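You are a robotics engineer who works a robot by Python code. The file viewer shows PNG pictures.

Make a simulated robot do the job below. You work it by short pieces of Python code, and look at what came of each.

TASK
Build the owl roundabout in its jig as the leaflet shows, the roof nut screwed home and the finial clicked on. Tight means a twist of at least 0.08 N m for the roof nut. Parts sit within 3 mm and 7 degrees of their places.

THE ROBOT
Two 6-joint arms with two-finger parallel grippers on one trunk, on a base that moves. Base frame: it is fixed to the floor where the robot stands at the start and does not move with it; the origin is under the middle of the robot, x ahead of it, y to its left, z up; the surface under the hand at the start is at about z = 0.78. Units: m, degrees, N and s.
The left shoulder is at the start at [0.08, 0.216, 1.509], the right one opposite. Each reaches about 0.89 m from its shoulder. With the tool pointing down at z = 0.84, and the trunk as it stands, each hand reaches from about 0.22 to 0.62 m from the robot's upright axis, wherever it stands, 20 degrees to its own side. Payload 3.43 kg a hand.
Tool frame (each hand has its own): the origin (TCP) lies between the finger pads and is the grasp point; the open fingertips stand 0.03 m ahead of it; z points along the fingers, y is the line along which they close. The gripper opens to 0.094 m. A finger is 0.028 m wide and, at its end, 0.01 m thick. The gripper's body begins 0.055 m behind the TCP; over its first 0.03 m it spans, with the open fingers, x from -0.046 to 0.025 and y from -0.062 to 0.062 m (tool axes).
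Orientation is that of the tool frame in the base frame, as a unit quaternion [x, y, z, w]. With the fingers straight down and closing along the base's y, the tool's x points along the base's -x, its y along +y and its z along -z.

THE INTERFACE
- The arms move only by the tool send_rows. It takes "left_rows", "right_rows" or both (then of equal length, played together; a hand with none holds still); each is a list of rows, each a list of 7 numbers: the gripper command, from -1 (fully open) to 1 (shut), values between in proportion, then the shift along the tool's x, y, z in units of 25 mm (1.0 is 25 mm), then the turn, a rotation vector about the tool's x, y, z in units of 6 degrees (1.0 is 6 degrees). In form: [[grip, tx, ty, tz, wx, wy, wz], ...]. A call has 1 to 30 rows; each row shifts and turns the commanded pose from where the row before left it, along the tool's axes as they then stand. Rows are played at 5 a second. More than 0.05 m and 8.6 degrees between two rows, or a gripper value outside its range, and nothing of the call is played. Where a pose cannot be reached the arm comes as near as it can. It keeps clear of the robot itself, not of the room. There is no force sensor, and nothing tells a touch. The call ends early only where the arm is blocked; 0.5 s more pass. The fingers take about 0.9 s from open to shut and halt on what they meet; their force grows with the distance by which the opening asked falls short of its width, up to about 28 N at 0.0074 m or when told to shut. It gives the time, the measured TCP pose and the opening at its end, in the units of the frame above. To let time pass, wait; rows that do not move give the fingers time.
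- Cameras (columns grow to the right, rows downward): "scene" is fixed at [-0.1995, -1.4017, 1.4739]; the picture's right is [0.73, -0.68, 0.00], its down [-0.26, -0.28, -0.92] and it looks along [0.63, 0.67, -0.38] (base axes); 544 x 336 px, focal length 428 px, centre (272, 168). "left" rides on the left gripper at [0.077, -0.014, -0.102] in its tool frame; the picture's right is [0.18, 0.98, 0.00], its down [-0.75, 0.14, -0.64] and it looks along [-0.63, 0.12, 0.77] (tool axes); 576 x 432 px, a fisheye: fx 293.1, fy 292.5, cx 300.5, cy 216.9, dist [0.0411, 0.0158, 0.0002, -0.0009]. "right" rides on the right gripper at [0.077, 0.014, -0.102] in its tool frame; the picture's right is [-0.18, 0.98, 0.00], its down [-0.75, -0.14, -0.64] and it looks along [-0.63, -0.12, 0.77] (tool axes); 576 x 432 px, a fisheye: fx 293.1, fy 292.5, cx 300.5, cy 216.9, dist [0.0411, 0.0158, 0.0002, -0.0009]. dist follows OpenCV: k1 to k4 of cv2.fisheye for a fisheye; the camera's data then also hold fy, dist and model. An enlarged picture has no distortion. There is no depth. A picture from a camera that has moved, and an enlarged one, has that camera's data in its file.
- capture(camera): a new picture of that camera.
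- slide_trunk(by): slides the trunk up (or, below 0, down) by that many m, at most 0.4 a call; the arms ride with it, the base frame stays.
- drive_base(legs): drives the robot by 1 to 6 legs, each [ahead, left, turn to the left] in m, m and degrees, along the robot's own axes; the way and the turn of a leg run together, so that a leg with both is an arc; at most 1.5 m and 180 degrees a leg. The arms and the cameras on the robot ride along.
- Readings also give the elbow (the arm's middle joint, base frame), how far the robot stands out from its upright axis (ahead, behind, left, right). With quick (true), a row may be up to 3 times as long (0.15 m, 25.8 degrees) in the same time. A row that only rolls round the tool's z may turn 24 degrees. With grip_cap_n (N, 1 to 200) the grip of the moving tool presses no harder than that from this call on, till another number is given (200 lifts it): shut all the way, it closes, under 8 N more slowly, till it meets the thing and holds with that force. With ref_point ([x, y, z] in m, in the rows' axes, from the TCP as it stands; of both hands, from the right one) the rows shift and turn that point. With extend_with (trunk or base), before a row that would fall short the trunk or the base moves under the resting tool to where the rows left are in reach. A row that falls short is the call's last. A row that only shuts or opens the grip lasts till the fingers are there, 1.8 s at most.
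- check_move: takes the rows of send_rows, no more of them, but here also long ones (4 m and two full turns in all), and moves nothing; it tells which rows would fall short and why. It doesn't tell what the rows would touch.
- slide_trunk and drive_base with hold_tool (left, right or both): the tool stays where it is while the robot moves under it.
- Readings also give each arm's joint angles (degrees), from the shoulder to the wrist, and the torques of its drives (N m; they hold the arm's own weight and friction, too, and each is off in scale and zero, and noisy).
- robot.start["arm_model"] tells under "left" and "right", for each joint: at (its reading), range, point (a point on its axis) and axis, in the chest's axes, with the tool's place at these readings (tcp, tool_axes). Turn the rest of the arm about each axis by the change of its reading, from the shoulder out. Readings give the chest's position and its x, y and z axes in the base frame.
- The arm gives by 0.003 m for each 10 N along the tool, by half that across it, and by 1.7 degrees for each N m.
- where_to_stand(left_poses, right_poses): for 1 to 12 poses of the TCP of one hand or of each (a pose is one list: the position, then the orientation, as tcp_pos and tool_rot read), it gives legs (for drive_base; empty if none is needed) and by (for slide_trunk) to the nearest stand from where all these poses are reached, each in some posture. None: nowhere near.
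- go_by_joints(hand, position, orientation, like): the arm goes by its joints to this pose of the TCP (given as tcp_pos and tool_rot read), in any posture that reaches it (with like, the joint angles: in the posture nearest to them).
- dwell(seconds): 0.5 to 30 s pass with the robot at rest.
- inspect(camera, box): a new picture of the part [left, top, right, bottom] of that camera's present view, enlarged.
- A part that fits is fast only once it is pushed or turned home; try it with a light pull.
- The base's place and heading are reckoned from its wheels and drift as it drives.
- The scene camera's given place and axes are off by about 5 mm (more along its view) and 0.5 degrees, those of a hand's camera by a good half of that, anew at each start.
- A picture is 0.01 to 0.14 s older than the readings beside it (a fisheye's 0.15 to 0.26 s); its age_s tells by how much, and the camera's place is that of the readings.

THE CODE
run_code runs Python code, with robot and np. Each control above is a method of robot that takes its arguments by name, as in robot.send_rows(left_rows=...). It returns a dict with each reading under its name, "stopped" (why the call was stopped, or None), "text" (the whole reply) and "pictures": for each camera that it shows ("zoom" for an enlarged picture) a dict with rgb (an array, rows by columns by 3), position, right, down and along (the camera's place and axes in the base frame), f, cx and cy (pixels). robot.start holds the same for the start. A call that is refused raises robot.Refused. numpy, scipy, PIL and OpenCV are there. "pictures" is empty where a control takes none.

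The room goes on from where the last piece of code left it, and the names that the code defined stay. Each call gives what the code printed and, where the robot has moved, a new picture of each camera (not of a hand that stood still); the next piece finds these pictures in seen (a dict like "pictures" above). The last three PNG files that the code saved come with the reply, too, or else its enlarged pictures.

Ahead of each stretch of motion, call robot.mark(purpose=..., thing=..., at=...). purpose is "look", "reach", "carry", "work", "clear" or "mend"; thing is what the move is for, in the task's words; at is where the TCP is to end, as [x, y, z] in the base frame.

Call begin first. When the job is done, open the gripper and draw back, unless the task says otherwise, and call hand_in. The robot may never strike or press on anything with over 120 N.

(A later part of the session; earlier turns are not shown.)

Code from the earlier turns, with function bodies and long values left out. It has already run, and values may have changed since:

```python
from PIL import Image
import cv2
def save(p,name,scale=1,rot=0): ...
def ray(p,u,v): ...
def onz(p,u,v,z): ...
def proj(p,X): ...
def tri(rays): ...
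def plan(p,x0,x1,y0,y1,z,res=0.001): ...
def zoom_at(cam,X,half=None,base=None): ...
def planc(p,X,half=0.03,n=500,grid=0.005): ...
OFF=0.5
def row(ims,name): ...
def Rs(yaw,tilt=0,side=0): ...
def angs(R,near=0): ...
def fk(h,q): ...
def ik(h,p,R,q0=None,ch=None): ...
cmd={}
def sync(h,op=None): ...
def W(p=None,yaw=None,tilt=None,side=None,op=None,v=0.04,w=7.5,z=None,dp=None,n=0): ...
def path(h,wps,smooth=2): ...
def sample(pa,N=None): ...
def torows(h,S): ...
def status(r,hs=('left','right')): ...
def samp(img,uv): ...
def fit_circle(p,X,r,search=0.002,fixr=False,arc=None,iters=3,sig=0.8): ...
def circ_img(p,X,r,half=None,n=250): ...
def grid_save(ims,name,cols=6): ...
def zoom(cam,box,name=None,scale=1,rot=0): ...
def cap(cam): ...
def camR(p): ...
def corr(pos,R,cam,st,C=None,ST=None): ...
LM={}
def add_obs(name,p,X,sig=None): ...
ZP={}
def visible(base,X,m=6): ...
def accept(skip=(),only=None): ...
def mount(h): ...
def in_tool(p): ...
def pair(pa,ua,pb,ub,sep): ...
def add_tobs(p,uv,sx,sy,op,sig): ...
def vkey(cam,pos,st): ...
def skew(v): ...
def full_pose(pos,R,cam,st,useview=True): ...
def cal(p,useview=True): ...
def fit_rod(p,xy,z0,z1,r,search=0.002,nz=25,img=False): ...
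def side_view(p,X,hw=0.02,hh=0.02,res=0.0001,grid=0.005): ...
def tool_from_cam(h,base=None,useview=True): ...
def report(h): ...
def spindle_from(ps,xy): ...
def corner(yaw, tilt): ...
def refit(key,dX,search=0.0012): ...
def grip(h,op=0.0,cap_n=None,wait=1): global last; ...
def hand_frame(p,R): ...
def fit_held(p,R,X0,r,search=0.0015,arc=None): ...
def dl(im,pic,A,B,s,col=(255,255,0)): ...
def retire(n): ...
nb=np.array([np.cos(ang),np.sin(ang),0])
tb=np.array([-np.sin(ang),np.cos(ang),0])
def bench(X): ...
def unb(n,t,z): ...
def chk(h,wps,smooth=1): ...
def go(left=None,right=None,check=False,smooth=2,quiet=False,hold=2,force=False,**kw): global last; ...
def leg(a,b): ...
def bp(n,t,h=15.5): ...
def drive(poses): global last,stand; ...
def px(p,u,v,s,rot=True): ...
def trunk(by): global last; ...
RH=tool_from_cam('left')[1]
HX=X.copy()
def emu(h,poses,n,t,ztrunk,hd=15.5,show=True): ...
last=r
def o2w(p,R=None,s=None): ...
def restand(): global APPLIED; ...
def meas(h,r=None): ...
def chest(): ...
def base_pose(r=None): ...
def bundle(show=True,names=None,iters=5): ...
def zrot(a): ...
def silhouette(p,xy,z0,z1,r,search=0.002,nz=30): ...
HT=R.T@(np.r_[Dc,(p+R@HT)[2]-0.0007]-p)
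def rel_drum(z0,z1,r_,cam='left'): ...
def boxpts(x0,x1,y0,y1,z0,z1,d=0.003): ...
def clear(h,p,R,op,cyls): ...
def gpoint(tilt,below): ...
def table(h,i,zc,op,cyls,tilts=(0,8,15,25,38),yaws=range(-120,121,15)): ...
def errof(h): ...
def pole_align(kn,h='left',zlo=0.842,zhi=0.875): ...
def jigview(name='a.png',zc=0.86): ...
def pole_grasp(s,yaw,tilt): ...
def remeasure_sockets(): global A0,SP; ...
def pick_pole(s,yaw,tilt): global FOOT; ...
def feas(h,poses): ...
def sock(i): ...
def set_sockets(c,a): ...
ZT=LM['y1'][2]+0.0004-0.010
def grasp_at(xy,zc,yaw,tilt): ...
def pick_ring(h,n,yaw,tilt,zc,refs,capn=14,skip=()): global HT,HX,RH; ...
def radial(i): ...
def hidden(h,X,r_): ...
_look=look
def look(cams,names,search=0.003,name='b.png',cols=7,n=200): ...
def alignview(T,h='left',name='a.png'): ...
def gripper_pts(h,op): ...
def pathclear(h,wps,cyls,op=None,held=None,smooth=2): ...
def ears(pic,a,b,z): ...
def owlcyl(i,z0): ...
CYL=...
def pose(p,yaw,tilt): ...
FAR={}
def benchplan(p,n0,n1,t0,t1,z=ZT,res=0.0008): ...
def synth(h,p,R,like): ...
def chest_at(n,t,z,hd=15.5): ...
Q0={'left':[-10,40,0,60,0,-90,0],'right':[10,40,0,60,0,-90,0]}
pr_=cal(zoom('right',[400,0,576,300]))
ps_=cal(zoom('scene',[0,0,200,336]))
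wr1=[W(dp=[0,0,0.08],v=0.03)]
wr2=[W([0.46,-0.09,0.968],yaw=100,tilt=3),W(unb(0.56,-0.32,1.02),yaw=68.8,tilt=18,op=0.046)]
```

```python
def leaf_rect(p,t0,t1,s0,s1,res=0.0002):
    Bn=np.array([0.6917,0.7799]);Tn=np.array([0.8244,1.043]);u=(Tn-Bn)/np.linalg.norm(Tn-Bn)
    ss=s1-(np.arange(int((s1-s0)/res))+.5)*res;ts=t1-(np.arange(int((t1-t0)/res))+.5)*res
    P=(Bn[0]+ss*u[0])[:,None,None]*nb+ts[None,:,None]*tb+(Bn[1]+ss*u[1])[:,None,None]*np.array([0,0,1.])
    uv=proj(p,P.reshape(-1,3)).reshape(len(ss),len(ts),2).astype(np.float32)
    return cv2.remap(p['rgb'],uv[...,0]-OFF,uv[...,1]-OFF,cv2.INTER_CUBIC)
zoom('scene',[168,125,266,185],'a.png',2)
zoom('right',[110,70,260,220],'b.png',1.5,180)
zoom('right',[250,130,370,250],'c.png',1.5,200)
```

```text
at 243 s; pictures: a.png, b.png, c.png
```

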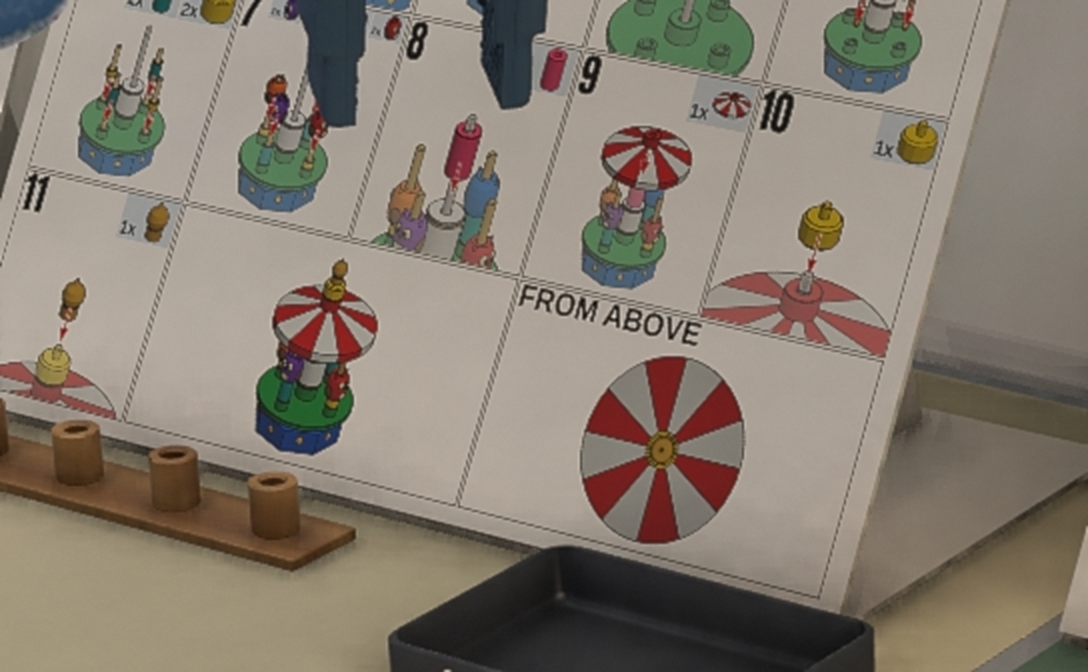

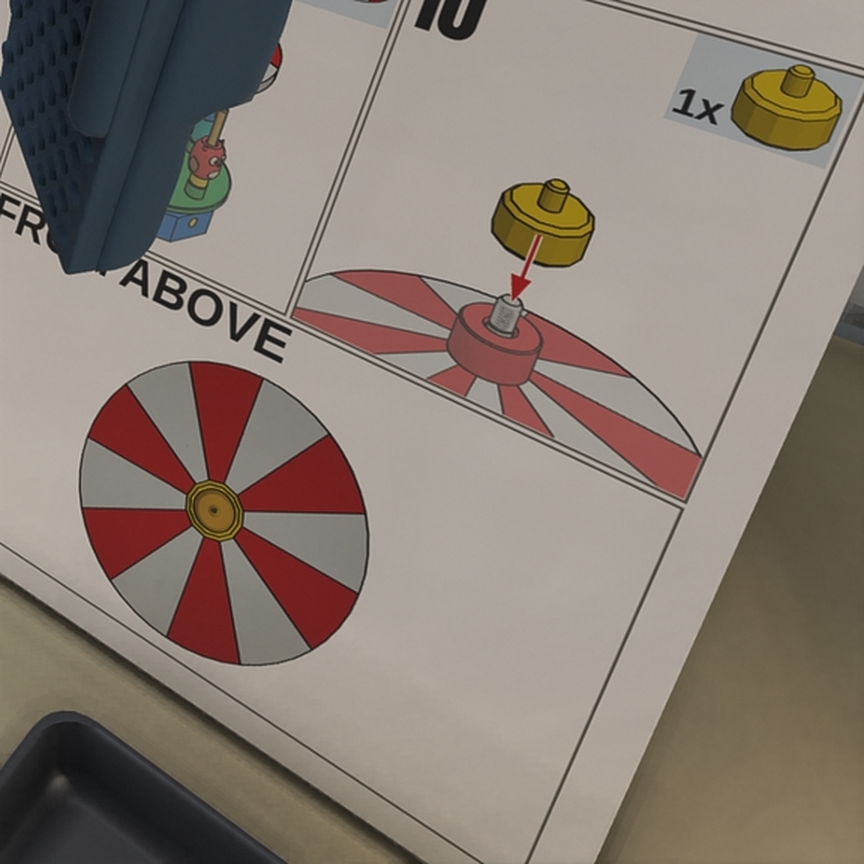

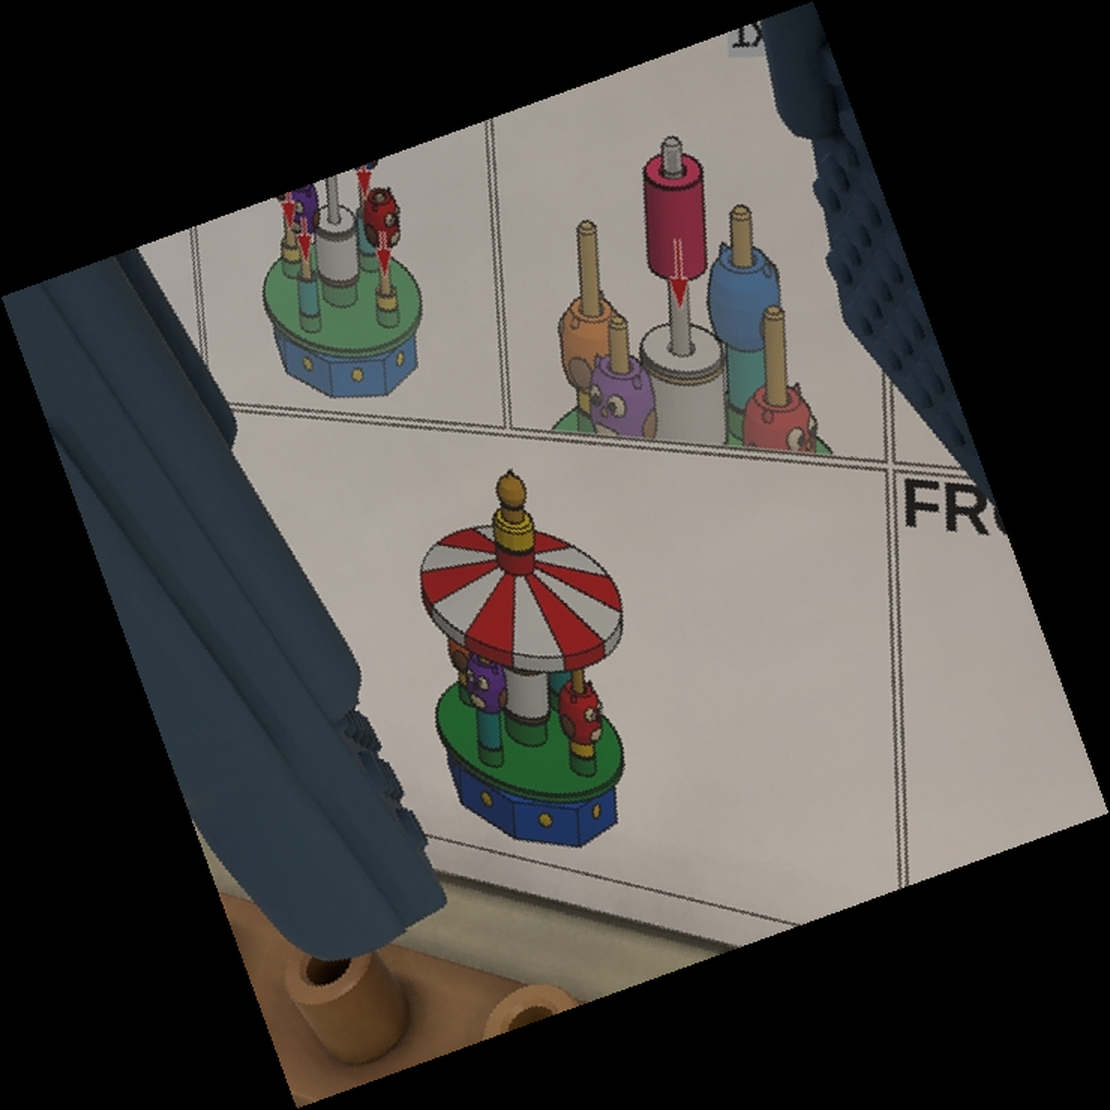

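```python
for nm in ('purple','red','pink'):
    add_obs(nm,FAR[nm],LM[nm],sig=0.001)
ZP['purple']=(0.8113,0.0004);ZP['red']=(0.8113,0.0004);ZP['pink']=(ZT+0.0373,0.001)
bundle(show=False)
print(bench(cmd['left'][:3]),bench(cmd['right'][:3]),bench(np.r_[base_pose()[:2],0]))
robot.mark(purpose='reach',thing='purple owl and red owl',at=[float(x) for x in LM['red']])
drive([bp(-0.03,-0.80),bp(0.10,-0.98)])
robot.dwell(seconds=0.5)
print(bench(cmd['left'][:3]),bench(cmd['right'][:3]))
save(cap('left'),'a.png',1.5);save(cap('right'),'b.png',1.5)
```

```text
[0.5  0.05 1.02] [ 0.56 -0.32  1.02] [-0.0214 -0.1216  0.    ]
legs [[-0.013 -0.678 -0.738]
 [ 0.13  -0.18   0.   ]]
['stands out: [0.623, 0.396, 0.325, 0.369]', 'chest position: [0.3629, -0.941, 1.429]', 'chest axes: [[0.9682, 0.2503, -0.0015], [-0.2503, 0.9682, 0.0016], [0.0018, -0.0011, 1.0]]'] stopped None
left pos [ 0.8234 -0.6496  1.0216] ang [16.33 22.02  0.09] err mm [-1.6 -3.2  1.6] open 0.0465 q [-8.7, 7.3, 0.0, 115.2, -4.0, -100.7, 9.0] tau [-0.39, 7.86, 0.13, 4.94, -0.23, 0.4, -0.02]
right pos [ 0.9707 -0.9905  1.0158] ang [66.87 17.96  0.27] err mm [-0.2  1.3 -4.2] open 0.0465 q [5.3, 20.7, 0.0, 95.9, 15.8, -106.3, -51.9] tau [-0.26, 20.1, 0.24, 5.13, 0.33, 0.01, -0.15]
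t 249.0 stopped None chest [0.3629, -0.941, 1.429] base [0.3603, -0.9357, 14.4]
bench [ 0.0956 -0.9986  0.    ] 14.448676946812549
[ 0.6222 -0.8434  1.02  ] [ 0.6705 -1.2151  1.02  ]
at 250 s; pictures: scene, right, left, a.png, b.png
```

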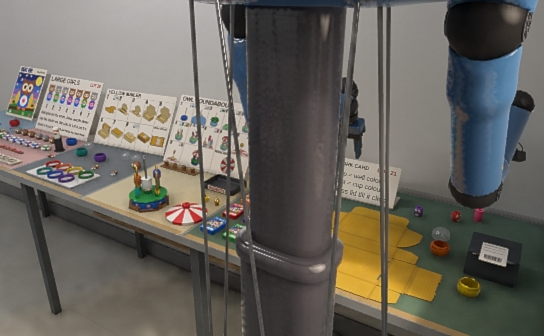

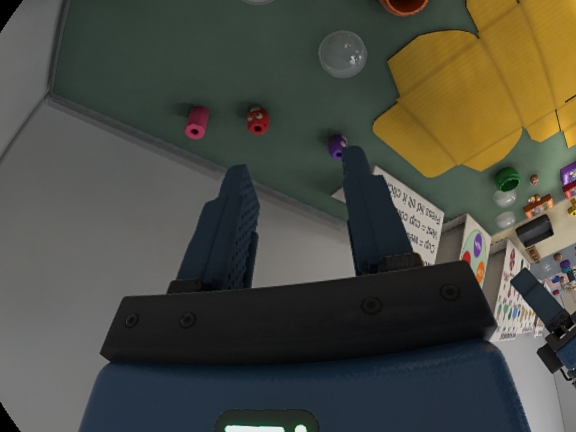

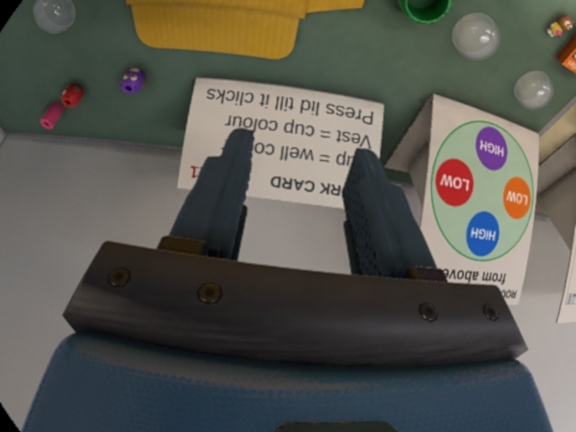

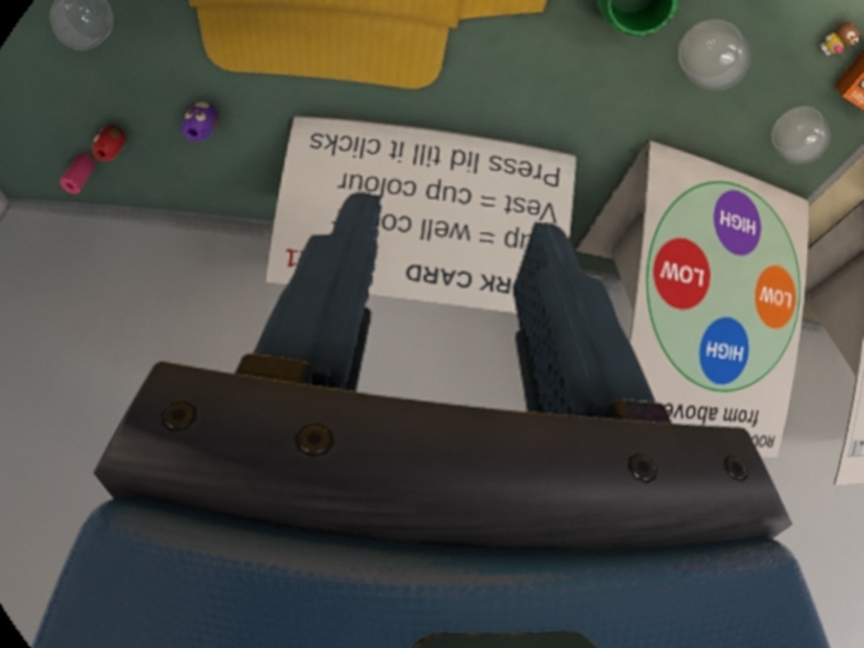

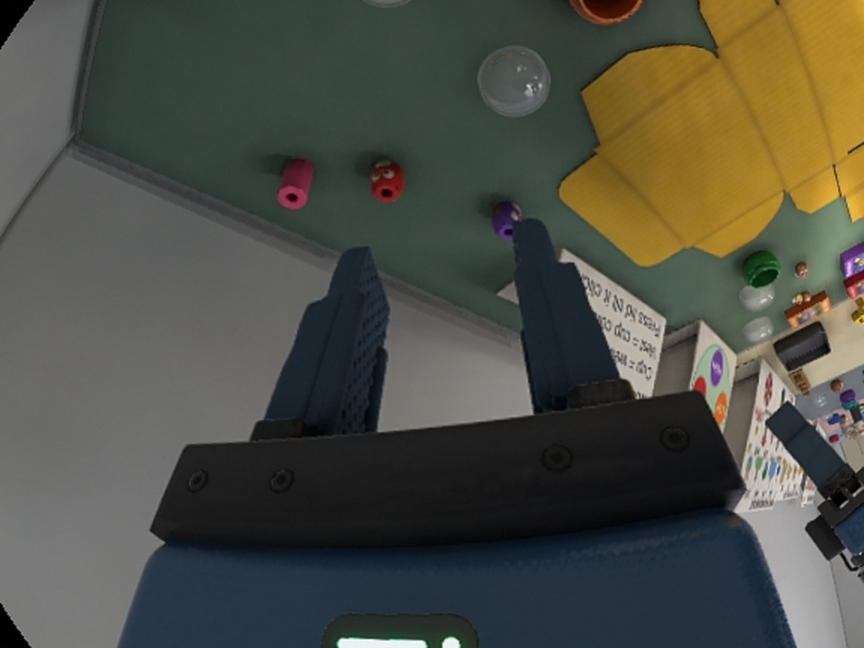

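```python
last=robot.check_move(left_rows=[[0,0,0,0,0,0,0]]) if False else last
seeds={('purple','left'):(130.5,87),('red','left'):(68.5,101),('pink','left'):(47,123),('red','right'):(258,129.5),('pink','right'):(194.5,131),('purple','right'):(338.5,154)}
B_={c:cal(cap(c)) for c in ('left','right')}
PEND={};ims=[]
for (nm,c),uv in seeds.items():
    X=onz(B_[c],*uv,LM[nm][2]);p=cal(zoom_at(c,X,half=20))
    X,r,e=fit_circle(p,X,0.0045,0.002,fixr=True,iters=2);X,r,e=fit_circle(p,X,0.0045,0.0006,iters=2)
    print(nm,c,((X-LM[nm])*1000).round(1),round(r*1000,2),round(e,2));PEND[nm,c]=(p,X);ims.append(circ_img(p,X,r,half=0.018,n=200))
row(ims,'a.png')
o=onz(B_['right'],50,96,ZT);print('corner',bench(o),'wall',bench(onz(B_['right'],222,168,ZT)),bench(onz(B_['right'],65,10,ZT)))
print('card corner',bench(onz(B_['left'],197,78,ZT)),bench(onz(B_['right'],375,166,ZT)))
```

```text
purple left [ 1.  10.6  0. ] 4.53 0.13
red left [ 0.3 10.   0. ] 4.34 0.13
pink left [1.1 9.4 0. ] 4.46 0.15
red right [3.2 5.9 0. ] 4.46 0.02
pink right [3.4 6.2 0. ] 4.47 0.02
purple right [3.8 6.1 0. ] 4.43 0.03
corner [ 0.914  -1.4198  0.7799] wall [ 0.9072 -1.1477  0.7799] [ 0.7846 -1.4217  0.7799]
card corner [ 0.7566 -0.9665  0.7799] [ 0.7566 -0.9601  0.7799]
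at 250 s; pictures: a.png
```

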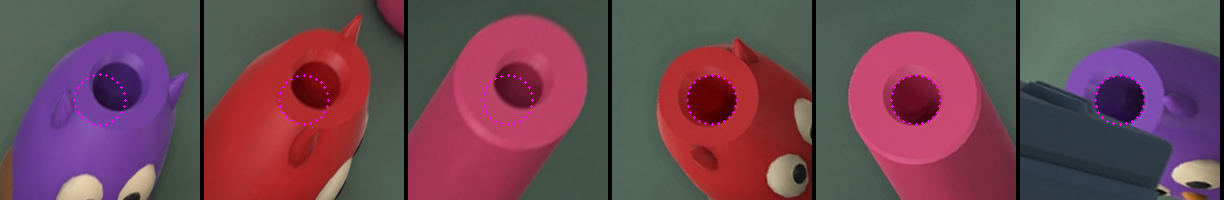

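```python
accept(only=[('red','right'),('pink','right'),('purple','right')]);bundle(show=False)
_look(['left'],['purple','red','pink'],0.002,'b.png',7,200)
accept();bundle(names=['purple','red','pink'])
pp=cal(zoom_at('left',LM['purple']-[0,0,0.008],half=20));prd=cal(zoom_at('right',LM['red']-[0,0,0.008],half=20))
row([planc(pp,np.r_[LM['purple'][:2],0.8135],0.02,500,0),planc(prd,np.r_[LM['red'][:2],0.8135],0.02,500,0)],'a.png')
print(errof('left'),errof('right'),bench(cmd['left'][:3]),bench(cmd['right'][:3]),cmd)
```

```text
purple left d mm [-0.4   1.37] r 4.39 e 0.04
red left d mm [-0.33  1.86] r 4.34 e 0.05
pink left d mm [0.28 1.3 ] r 4.37 e 0.07
scene [ 1.76  2.73 -3.17] [-0.037 -0.229 -0.399]
left [-0.61  1.56 11.09] [-0.048  0.056  0.252]
right [ 1.8  -3.69  1.11] [ 0.194 -0.137 -0.058]
finger [0.0134 0.0013 0.028 ] 0.56
stand 4 [-0.0063 -0.002  -0.001 ]
view right [ 0.6172 -0.1962  0.9164] [-0.38 -0.54  0.49] [-0.012  0.01   0.002]
view right [ 0.9202 -1.0859  1.0898] [-0.03  0.32  0.28] [ 0.013 -0.008  0.015]
view left [ 0.7264 -0.6941  1.0883] [ 0.03 -0.32  0.17] [-0.009 -0.003 -0.02 ]
purple [ 1.0073 -0.816   0.8113] s0.07 r0.09 l0.09
red [ 1.0666 -0.9154  0.8112] s0.19 r0.10 l0.11
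pink [ 1.1249 -0.9639  0.8173] s0.13 r0.07 l0.13
rms 0.099
[-0.0014  0.0005  0.0025] [-0.0009  0.0005 -0.0033] [ 0.6172 -0.849   1.02  ] [ 0.6655 -1.2207  1.02  ] {'left': array([ 0.8216, -0.6532,  1.02  , 16.192 , 22.    ,  0.    ,  0.046 ]), 'right': array([ 0.9675, -0.9985,  1.02  , 66.9974, 18.    ,  0.    ,  0.046 ])}
at 250 s; pictures: b.png, a.png
```

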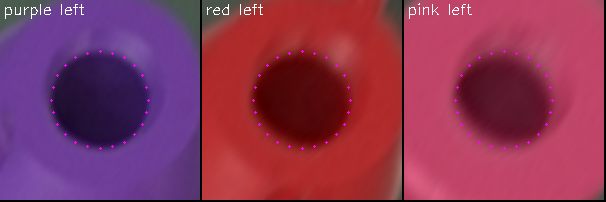

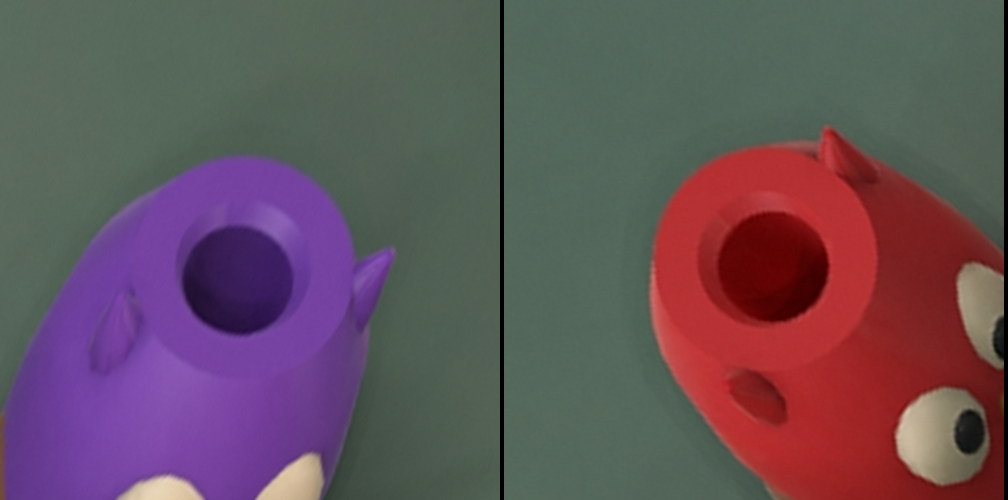

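```python
TL=18
gp_=grasp_at(LM['purple'],ZT+0.007,9.3,TL);gr_=grasp_at(LM['red'],ZT+0.007,67.8,TL);print(gp_,gr_,bench(gp_),bench(gr_))
DZ=0.125
wl=[W(np.r_[gp_[:2],1.0],yaw=9.3,tilt=TL)]
wr=[W(unb(0.745,-1.215,1.02),yaw=67.8)]
go(left=wl,right=wr,check=True)
ch=chest();ch=(ch[0]-[0,0,DZ],ch[1])
print(ik('left',gp_,Rs(9.3,TL),None,ch),ik('right',gr_,Rs(67.8,TL),None,ch))
```

```text
[ 1.0048 -0.8164  0.8177] [ 1.0657 -0.9177  0.8177] [ 0.75   -1.0553  0.8177] [ 0.7817 -1.1691  0.8177]
left 0 [ 0.835 -0.665  1.019 15.7   21.714  0.     0.046] [-10.1   9.    0.  112.1  -4.2 -99.7   9.9] 0.0 [ 0.471 -0.707  1.077]
left 4 [ 0.939 -0.758  1.007 11.761 19.429  0.     0.046] [-21.1  25.4   0.   86.4  -6.  -93.2  17.1] 0.0 [ 0.566 -0.736  1.117]
left 7 [ 1.005 -0.816  1.     9.3   18.     0.     0.046] [-25.7  38.8   0.   62.4  -6.2 -84.3  20.3] 0.0 [ 0.63  -0.764  1.17 ]
right 0 [ 0.973 -0.997  1.02  67.055 18.     0.     0.046] [   5.    21.7    0.    95.1   15.7 -106.2  -51.8] 0.0 [ 0.652 -1.104  1.105]
right 4 [ 1.016 -0.981  1.02  67.513 18.     0.     0.046] [   4.1   28.6    0.    83.8   15.3 -102.   -52.6] 0.0 [ 0.689 -1.095  1.128]
right 7 [ 1.043 -0.972  1.02  67.8   18.     0.     0.046] [  3.6  33.3   0.   75.8  15.1 -98.8 -53.3] 0.0 [ 0.712 -1.089  1.146]
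8 every row is in reach
(array([-25.7,  39. ,   0. ,  51.9,  -6.4, -73.9,  21.5]), 0.0, array([ 0.63 , -0.765,  1.046])) (array([ -1.2,  39.5,   0. ,  50.9,  14.3, -79.4, -53.5]), 0.0, array([ 0.736, -1.062,  1.048]))
at 250 s; pictures: scene
```

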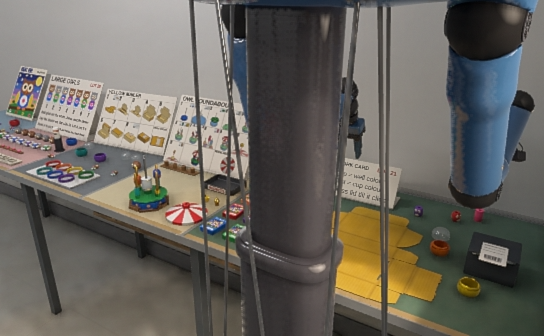

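```python
wl=[W(np.r_[gp_[:2],gp_[2]+0.037+DZ],yaw=9.3,tilt=TL)]
robot.mark(purpose='reach',thing='purple owl',at=[float(x) for x in gp_])
go(left=wl,right=wr,hold=0,quiet=True)
trunk(-DZ);robot.dwell(seconds=0.5)
look(['left'],['purple','red','pink'],search=0.004)
print(errof('left'));status(last)
pp=cal(zoom_at('left',LM['purple']-[0,0,0.012],half=45));save(pp,'a.png')
```

```text
trunk moved -0.1259999999999999 None
purple left d mm [-0.54 -1.61] r 4.49 e 0.02
red left d mm [ 0.24 -2.06] r 4.4 e 0.05
pink left d mm [ 1.43 -2.83] r 4.27 e 0.11
[-0.002  -0.0041  0.002 ]
left pos [ 1.0039 -0.82    0.8569] ang [ 9.57 18.14  0.09] err mm [-0.9 -3.5  2.2] open 0.0465 q [-26.2, 38.6, 0.0, 59.5, -6.7, -81.3, 21.4] tau [-0.34, 14.18, 0.1, 5.25, -0.17, 0.53, 0.0]
right pos [ 1.041  -0.9719  0.8909] ang [67.46 17.81  0.14] err mm [-1.6 -0.2 -4.1] open 0.0465 q [3.8, 33.2, 0.0, 75.2, 15.2, -98.4, -53.3] tau [-0.22, 25.23, 0.56, 5.79, 0.22, 0.15, -0.05]
t 254.2 stopped None chest [0.3606, -0.9393, 1.3035] base [0.3601, -0.9355, 14.4]
at 255 s; pictures: scene, right, left, b.png, a.png
```

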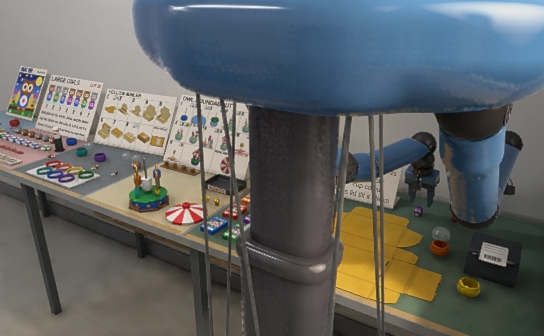

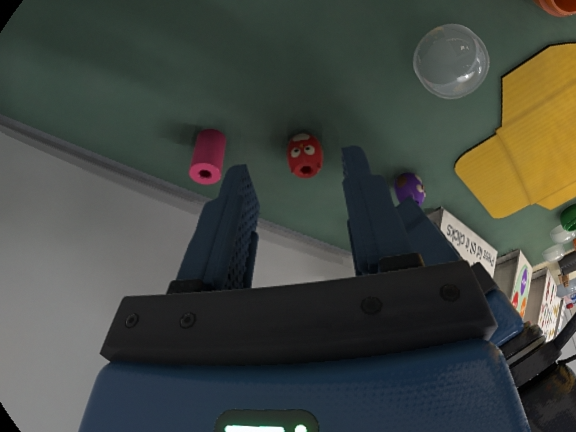

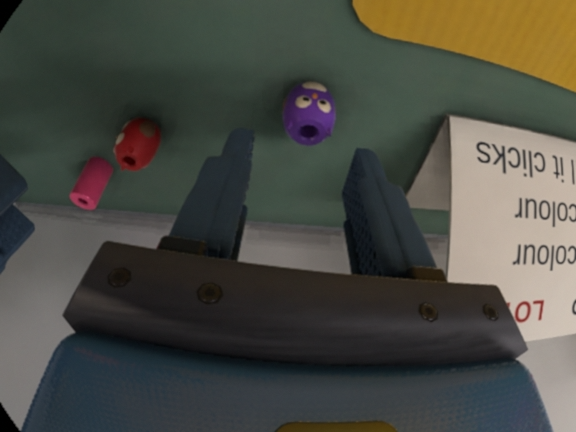

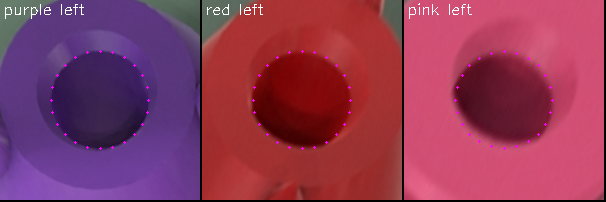

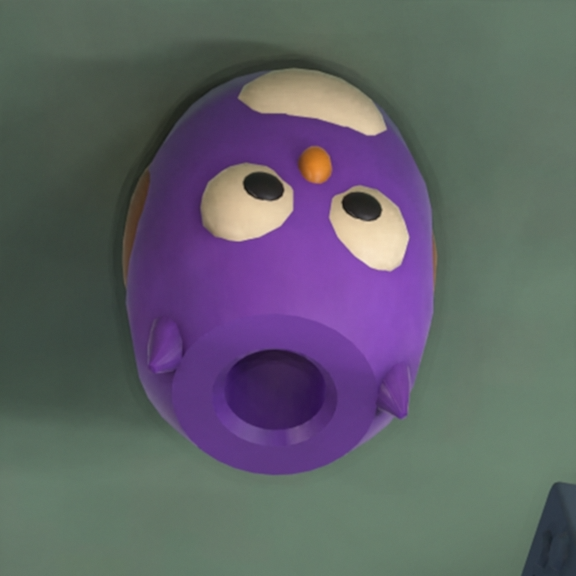

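```python
fa,dd=ears(pp,(406,417),(152,365),0.813);print(fa%360,dd)
im=pick_ring('left','purple',9.3,TL,ZT+0.005,['red'],capn=14,skip=('pink',))
pp=cal(zoom_at('left',LM['purple']-[0,0,0.012],half=50))
row([im,pp['rgb']],'a.png'); print(HT,HX,cmd['left']); report('left')
HELD={'left':dict(HT=HT.copy(),RH=RH.copy())}
look(['right'],['red','pink'],search=0.004,name='c.png')
```

```text
187.6271875855328 0.022615160174702314
err [-1.7202 -3.2478  1.7829]
left opening 0.0284 t 258.9 None
red left d mm [0.24 0.53] r 4.17 e 0.15
held [-0.0017  0.0002  0.0066] r 4.47 e 0.04 corner z 0.7861794401777704
[-0.0017  0.0002  0.0066] [ 0.0036  0.0008 -0.0058] [ 1.0058 -0.8145  0.8146  9.1555 18.      0.      0.    ]
left cam-derived tcp [ 1.0035 -0.8163  0.817 ] [ 9.43 17.98  0.17] minus cmd [-2.3 -1.8  2.4] | with view [-2.4 -2.2  2.4] [ 9.42 17.98  0.16]
red right d mm [-1.7   0.73] r 4.46 e 0.02
pink right d mm [-1.54  0.79] r 4.45 e 0.02
at 259 s; pictures: scene, left, b.png, a.png, c.png
```

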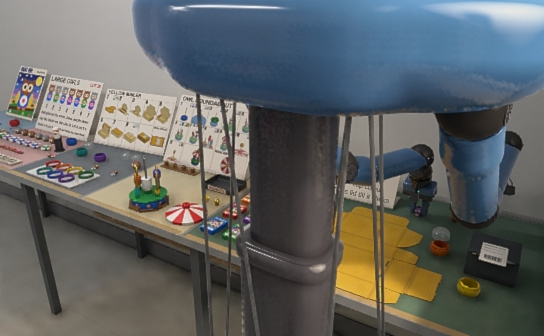

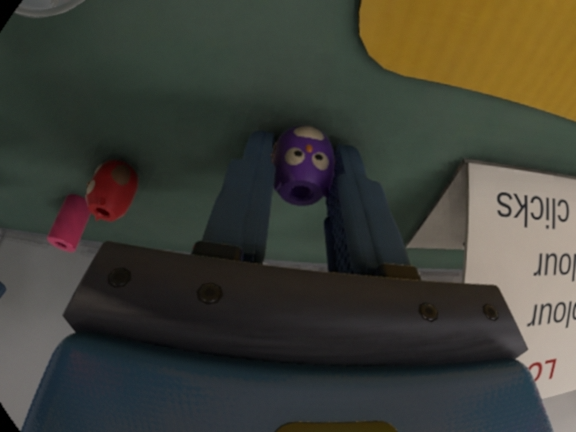

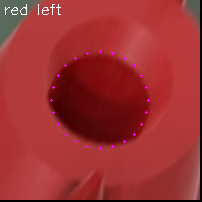

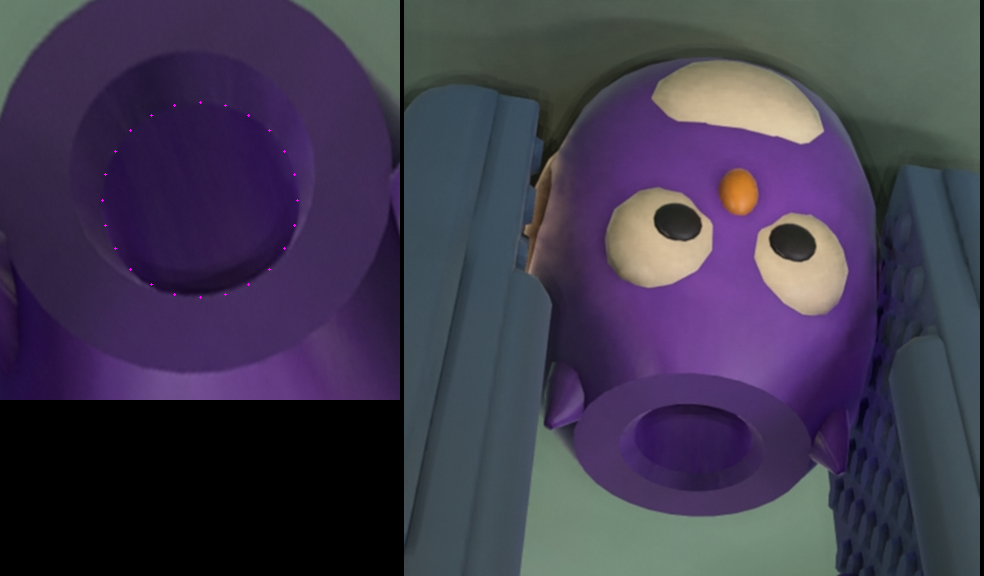

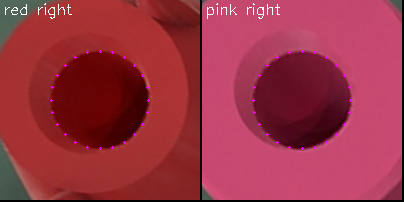

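```python
fa,dd=ears(pp,(437,473),(145,428),0.813);fa%=360;print(fa,dd)
HELD['left'].update(rel=fa-cmd['left'][3],pic=pp)
accept();bundle(show=False);e=errof('right');print(e)
gr_=grasp_at(LM['red'],ZT+0.005,67.8,TL)
robot.mark(purpose='carry',thing='purple owl',at=[float(x) for x in unb(0.62,-0.86,0.895)])
go(left=[W(dp=[0,0,0.02],v=0.02),W(unb(0.70,-1.0,0.875))],hold=0,quiet=True)
robot.mark(purpose='reach',thing='red owl',at=[float(x) for x in gr_])
go(left=[W(unb(0.62,-0.86,0.895),yaw=15)],right=[W(gr_+[0,0,0.05]-0.6*e,v=0.02),W(gr_+[0,0,0.036]-0.6*e,v=0.012)])
look(['right'],['red','pink'],search=0.004)
print(errof('right'))
prd=cal(zoom_at('right',LM['red']-[0,0,0.012],half=45));save(prd,'a.png')
```

```text
188.71387496942134 0.02243433776855048
[-0.0011 -0.0007 -0.0048]
left pos [ 0.8233 -0.6649  0.9003] ang [14.99 18.14  0.25] err mm [-3.9 -1.9  5.3] open 0.0284 q [-10.1, 9.9, 0.0, 113.0, -3.8, -105.1, 9.3] tau [-0.49, 8.53, 0.0, 4.82, -0.03, 0.49, -0.03]
right pos [ 1.0647 -0.918   0.8501] ang [67.13 17.71  0.23] err mm [-0.7 -0.5 -4.5] open 0.0465 q [-1.0, 39.0, 0.0, 57.7, 14.2, -85.8, -51.7] tau [0.23, 26.32, 0.23, 6.38, 0.13, -0.01, 0.02]
t 262.2 stopped None chest [0.361, -0.9392, 1.3035] base [0.3601, -0.9355, 14.4]
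red right d mm [-1.06  0.29] r 4.47 e 0.01
pink right d mm [-0.57  0.35] r 4.47 e 0.03
[-0.0025 -0.0014 -0.0046]
at 262 s; pictures: scene, right, left, b.png, a.png
```

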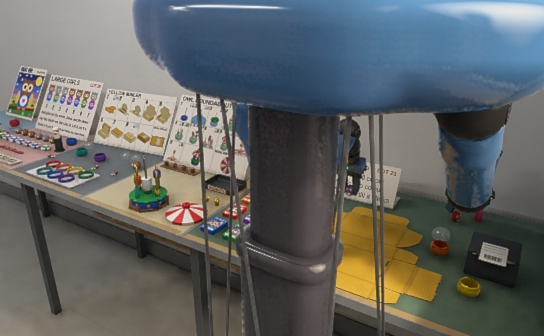

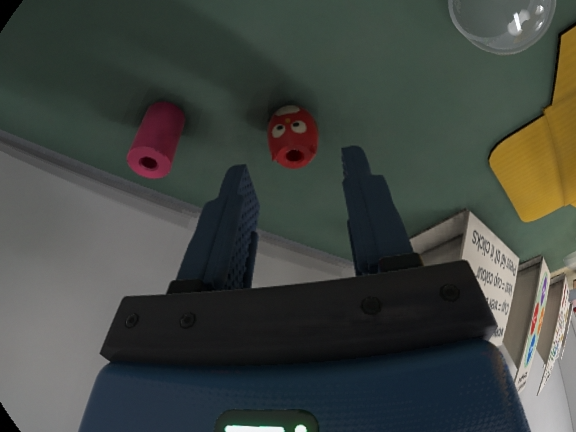

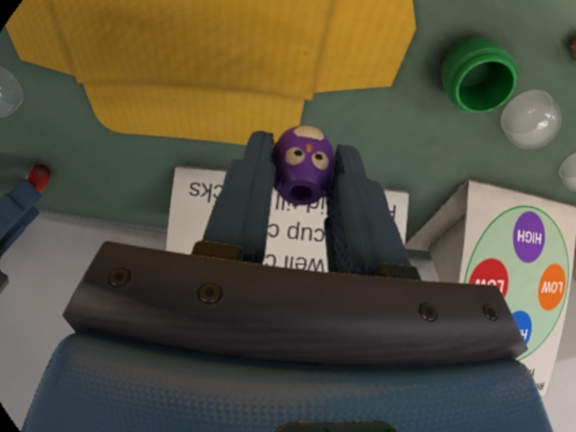

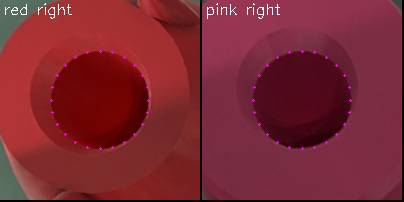

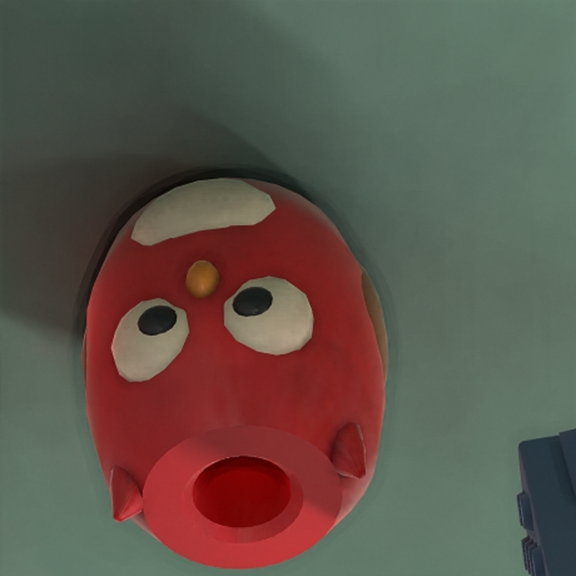

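```python
fa,dd=ears(prd,(361,478),(115,520),0.813);print(fa%360,dd)
im=pick_ring('right','red',68.2,TL,ZT+0.0072,['pink'],capn=14)
prd=cal(zoom_at('right',LM['red']-[0,0,0.012],half=50))
row([im,prd['rgb']],'a.png'); print(HT,HX,cmd['right']); report('right')
HELD['right']=dict(HT=HT.copy(),RH=RH.copy())
```

```text
247.2085851235908 0.022324062446600696
err [-1.9791 -1.5541 -4.657 ]
right opening 0.0286 t 265.5 None
pink right d mm [-1.72 -0.34] r 4.25 e 0.09
held [0.0009 0.0001 0.0036] r 4.37 e 0.04 corner z 0.7842232897299265
[0.0009 0.0001 0.0036] [-0.      0.0003 -0.0037] [ 1.0657 -0.9171  0.8208 67.6524 18.      0.      0.    ]
right cam-derived tcp [ 1.0637 -0.9166  0.8145] [67.73 17.72  0.28] minus cmd [-1.9  0.5 -6.2] | with view [-1.6  0.5 -5.7] [67.73 17.73  0.27]
at 266 s; pictures: scene, right, b.png, a.png
```

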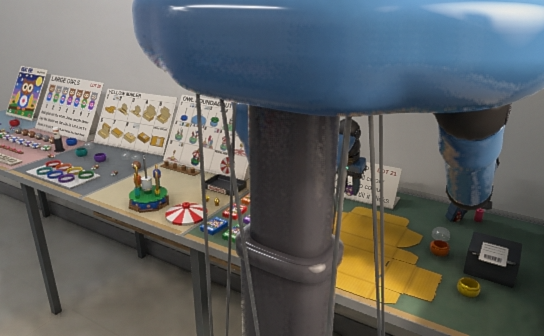

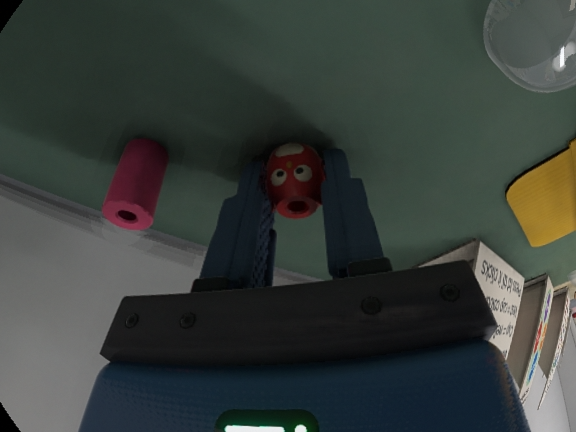

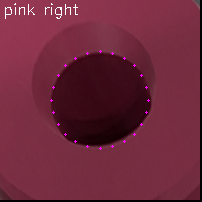

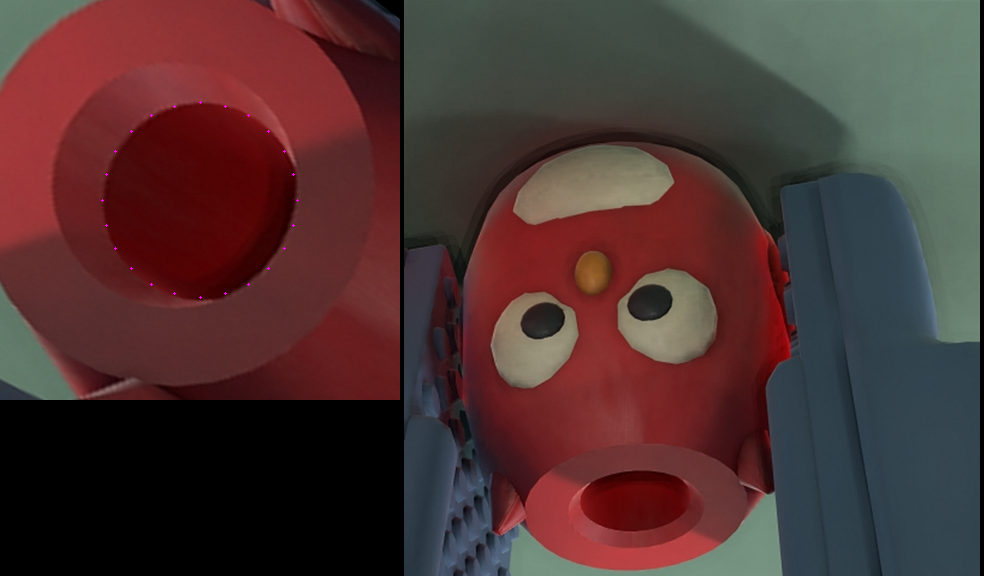

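```python
fa,dd=ears(prd,(366,492),(94,534),0.813);fa%=360;print(fa,dd)
HELD['right'].update(rel=fa-cmd['right'][3],pic=prd)
print(HELD['left']['rel'],HELD['right']['rel'])
for (n_,t_,z_) in ((-0.06,-0.22,1.47),(-0.08,-0.20,1.47),(-0.08,-0.16,1.47),(-0.10,-0.20,1.47),(-0.10,-0.14,1.47),(-0.12,-0.2,1.47)):
    print(n_,t_,z_)
    for h,i,y,z in (('left',2,16,0.857),('right',3,105.5,0.841)):
        ps=[(grasp_at(sock(i),zz+0.005,y,18),y,18) for zz in (0.935,z)]
        print('  ',h,[ik(h,p,Rs(y,tl),Q0[h],chest_at(n_,t_,z_))[0] for p,y,tl in ps],emu(h,ps,n_,t_,z_,show=False)[:100])
```

```text
248.19072562857434 0.022005988417321955
179.55837945729073 180.538346615992
-0.06 -0.22 1.47
   left [array([-48.1,  -6.4,   0. , 113.8, -13.4, -95.2,  45.9]), array([-48.1,  -7.2,   0. , 100.6, -13.5, -81.5,  49.2])] every row is in reach
   right [array([ -15.5,   -3.1,    0. ,  110.4,   17.7, -101.8,  -70. ]), array([-15.5,  -3.7,   0. ,  94.1,  17.4, -85.7, -75.1])] every row is in reach
-0.08 -0.2 1.47
   left [array([-47.8,  -1.9,   0. , 109.2, -13.4, -95. ,  45.7]), array([-47.8,  -2.7,   0. ,  96. , -13.5, -81.4,  49. ])] every row is in reach
   right [array([ -11.4,   -0.8,    0. ,  108. ,   18.1, -102.8,  -73.8]), array([-11.4,  -1.3,   0. ,  91.6,  17.7, -86.8, -79. ])] every row is in reach
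-0.08 -0.16 1.47
   left [array([-52. ,   2.8,   0. , 103.9, -14.2, -95.3,  49.7]), array([-52. ,   2.1,   0. ,  90.6, -14.3, -81.8,  53.2])] every row is in reach
   right [array([  -4.8,   -1.7,    0. ,  108.9,   18.6, -104.9,  -80. ]), array([ -4.8,  -2.2,   0. ,  92.6,  17.9, -88.9, -85.3])] every row is in reach
-0.1 -0.2 1.47
   left [array([-45.4,   0.2,   0. , 106.9, -12.9, -94.2,  43.5]), array([-45.4,  -0.5,   0. ,  93.7, -13. , -80.6,  46.6])] every row is in reach
   right [array([ -10.8,    2.3,    0. ,  104.5,   18.1, -102.7,  -74.5]), array([-10.8,   1.8,   0. ,  88.1,  17.7, -86.6, -79.7])] every row is in reach
-0.1 -0.14 1.47
   left [array([-51.5,   7.2,   0. ,  98.6, -14.1, -94.3,  49.5]), array([-51.5,   6.7,   0. ,  85.1, -14.3, -80.8,  52.9])] every row is in reach
   right [array([  -1.4,    1.3,    0. ,  105.7,   18.7, -105.7,  -83.3]), array([ -1.4,   0.8,   0. ,  89.3,  18. , -89.6, -88.7])] every row is in reach
-0.12 -0.2 1.47
   left [array([-43.2,   2.4,   0. , 104.3, -12.3, -93.5,  41.5]), array([-43.2,   1.7,   0. ,  91.1, -12.5, -79.9,  44.5])] every row is in reach
   right [array([ -10.3,    5.3,    0. ,  100.9,   18.1, -102.3,  -75.2]), array([-10.3,   5. ,   0. ,  84.3,  17.7, -86.2, -80.4])] every row is in reach
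at 266 s; pictures: scene
```

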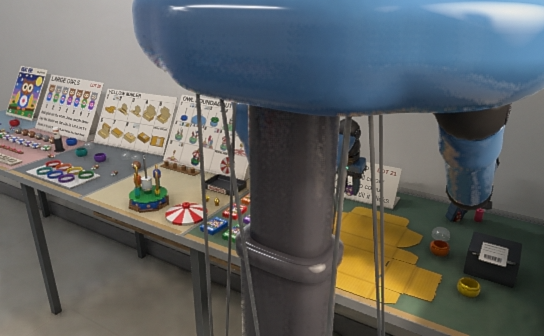

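```python
robot.mark(purpose='carry',thing='purple owl and red owl to the roundabout',at=[float(x) for x in np.r_[sock(2),0.96]])
trunk(0.165)
go(right=[W(unb(0.62,-1.21,1.02),yaw=80)],hold=0,quiet=True)
drive([bp(-0.06,-0.80),bp(-0.09,-0.18)])
robot.dwell(seconds=0.5)
print(bench(cmd['left'][:3]),bench(cmd['right'][:3]))
jigview('a.png')
```

```text
trunk moved 0.1653 None
legs [[-0.151  0.198  1.195]
 [-0.03   0.62   0.   ]]
['stands out: [0.583, 0.395, 0.366, 0.344]', 'chest position: [-0.0218, -0.1992, 1.4686]', 'chest axes: [[0.9669, 0.2553, -0.0005], [-0.2553, 0.9669, 0.0012], [0.0008, -0.0011, 1.0]]'] stopped None
left pos [0.4426 0.0775 1.0648] ang [15.38 18.14  0.07] err mm [-4.1 -2.3  4.8] open 0.0284 q [-10.0, 9.9, 0.0, 113.0, -3.6, -105.0, 9.3] tau [-0.11, 8.36, 0.16, 4.86, -0.16, 0.4, -0.04]
right pos [ 0.5421 -0.257   1.0134] ang [80.13 18.03  0.3 ] err mm [ 0.2 -0.2 -6.6] open 0.0286 q [5.6, 14.0, 0.0, 97.8, 17.7, -105.3, -65.5] tau [-0.62, 16.98, 0.28, 5.11, 0.35, -0.04, 0.04]
t 275.6 stopped None chest [-0.0218, -0.1992, 1.4686] base [-0.0204, -0.1957, 15.0]
bench [-0.0785 -0.184   0.    ] 14.583399184677258
[ 0.4518 -0.0424  1.06  ] [ 0.4536 -0.3922  1.02  ]
at 276 s; pictures: scene, right, left, a.png
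```

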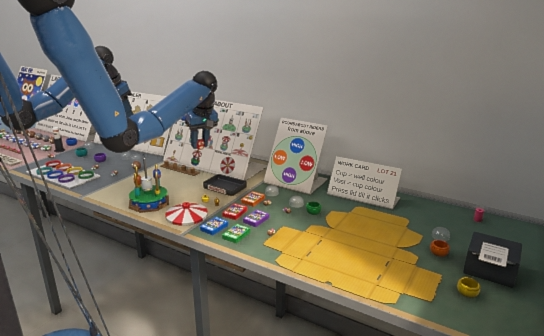

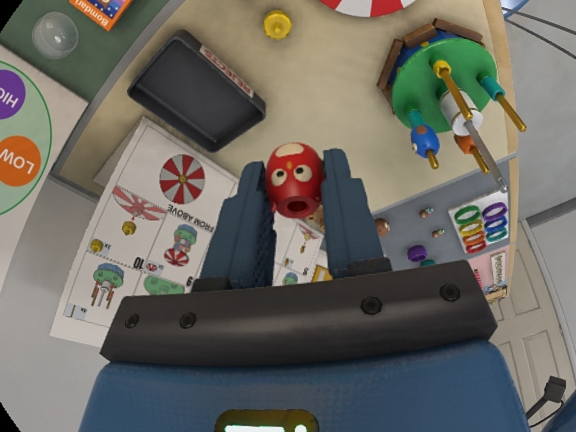

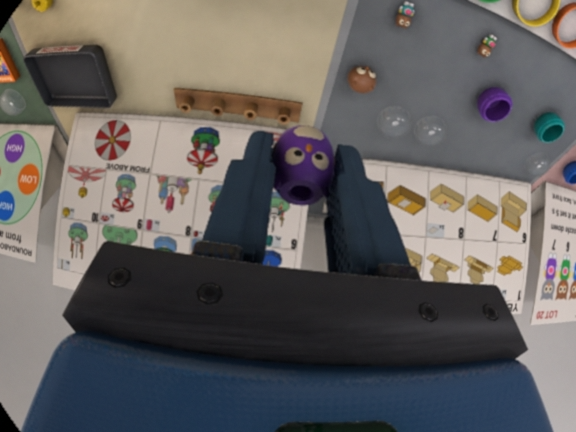

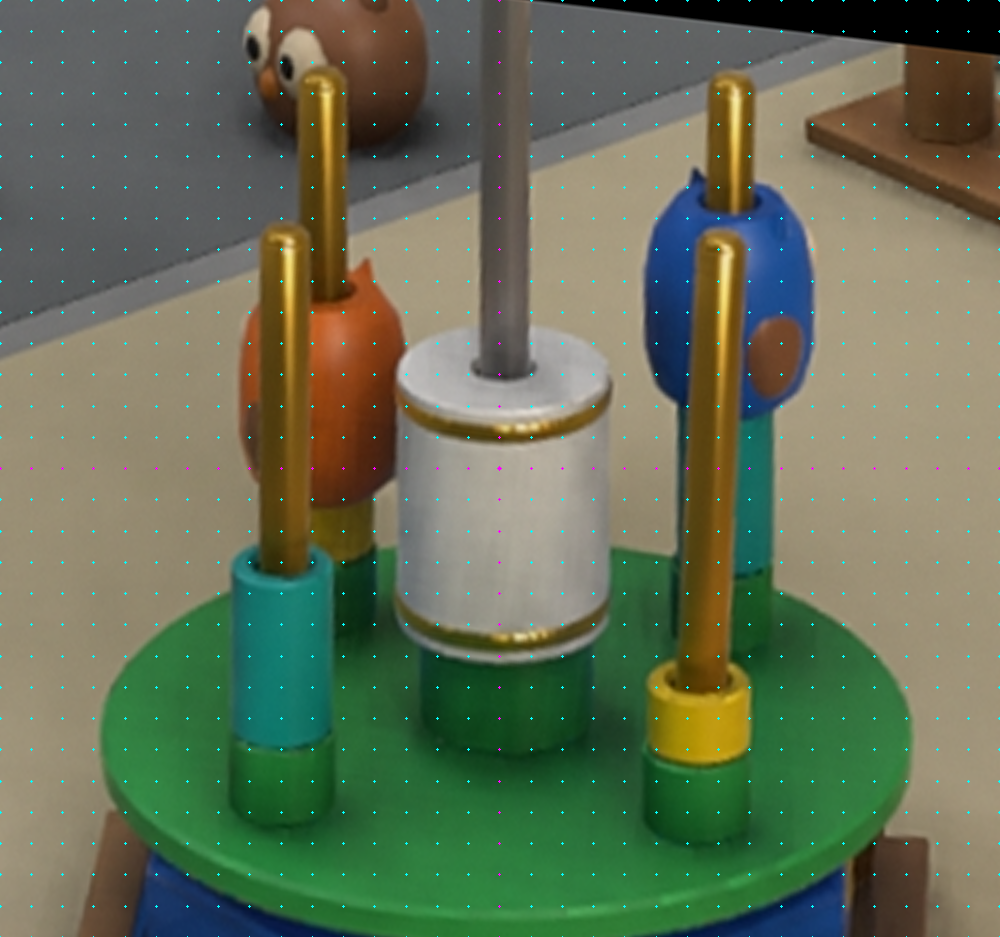

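```python
B_={c:cal(cap(c)) for c in ('left','right')}
ims=[]
for c,nm in (('left','s4'),('left','s3'),('left','s2'),('right','nut')):
    p=cal(zoom_at(c,LM[nm],half=24));ims.append(planc(p,LM[nm],0.03,300,0.005))
row(ims,'a.png')
```

```text
at 276 s; pictures: a.png
```

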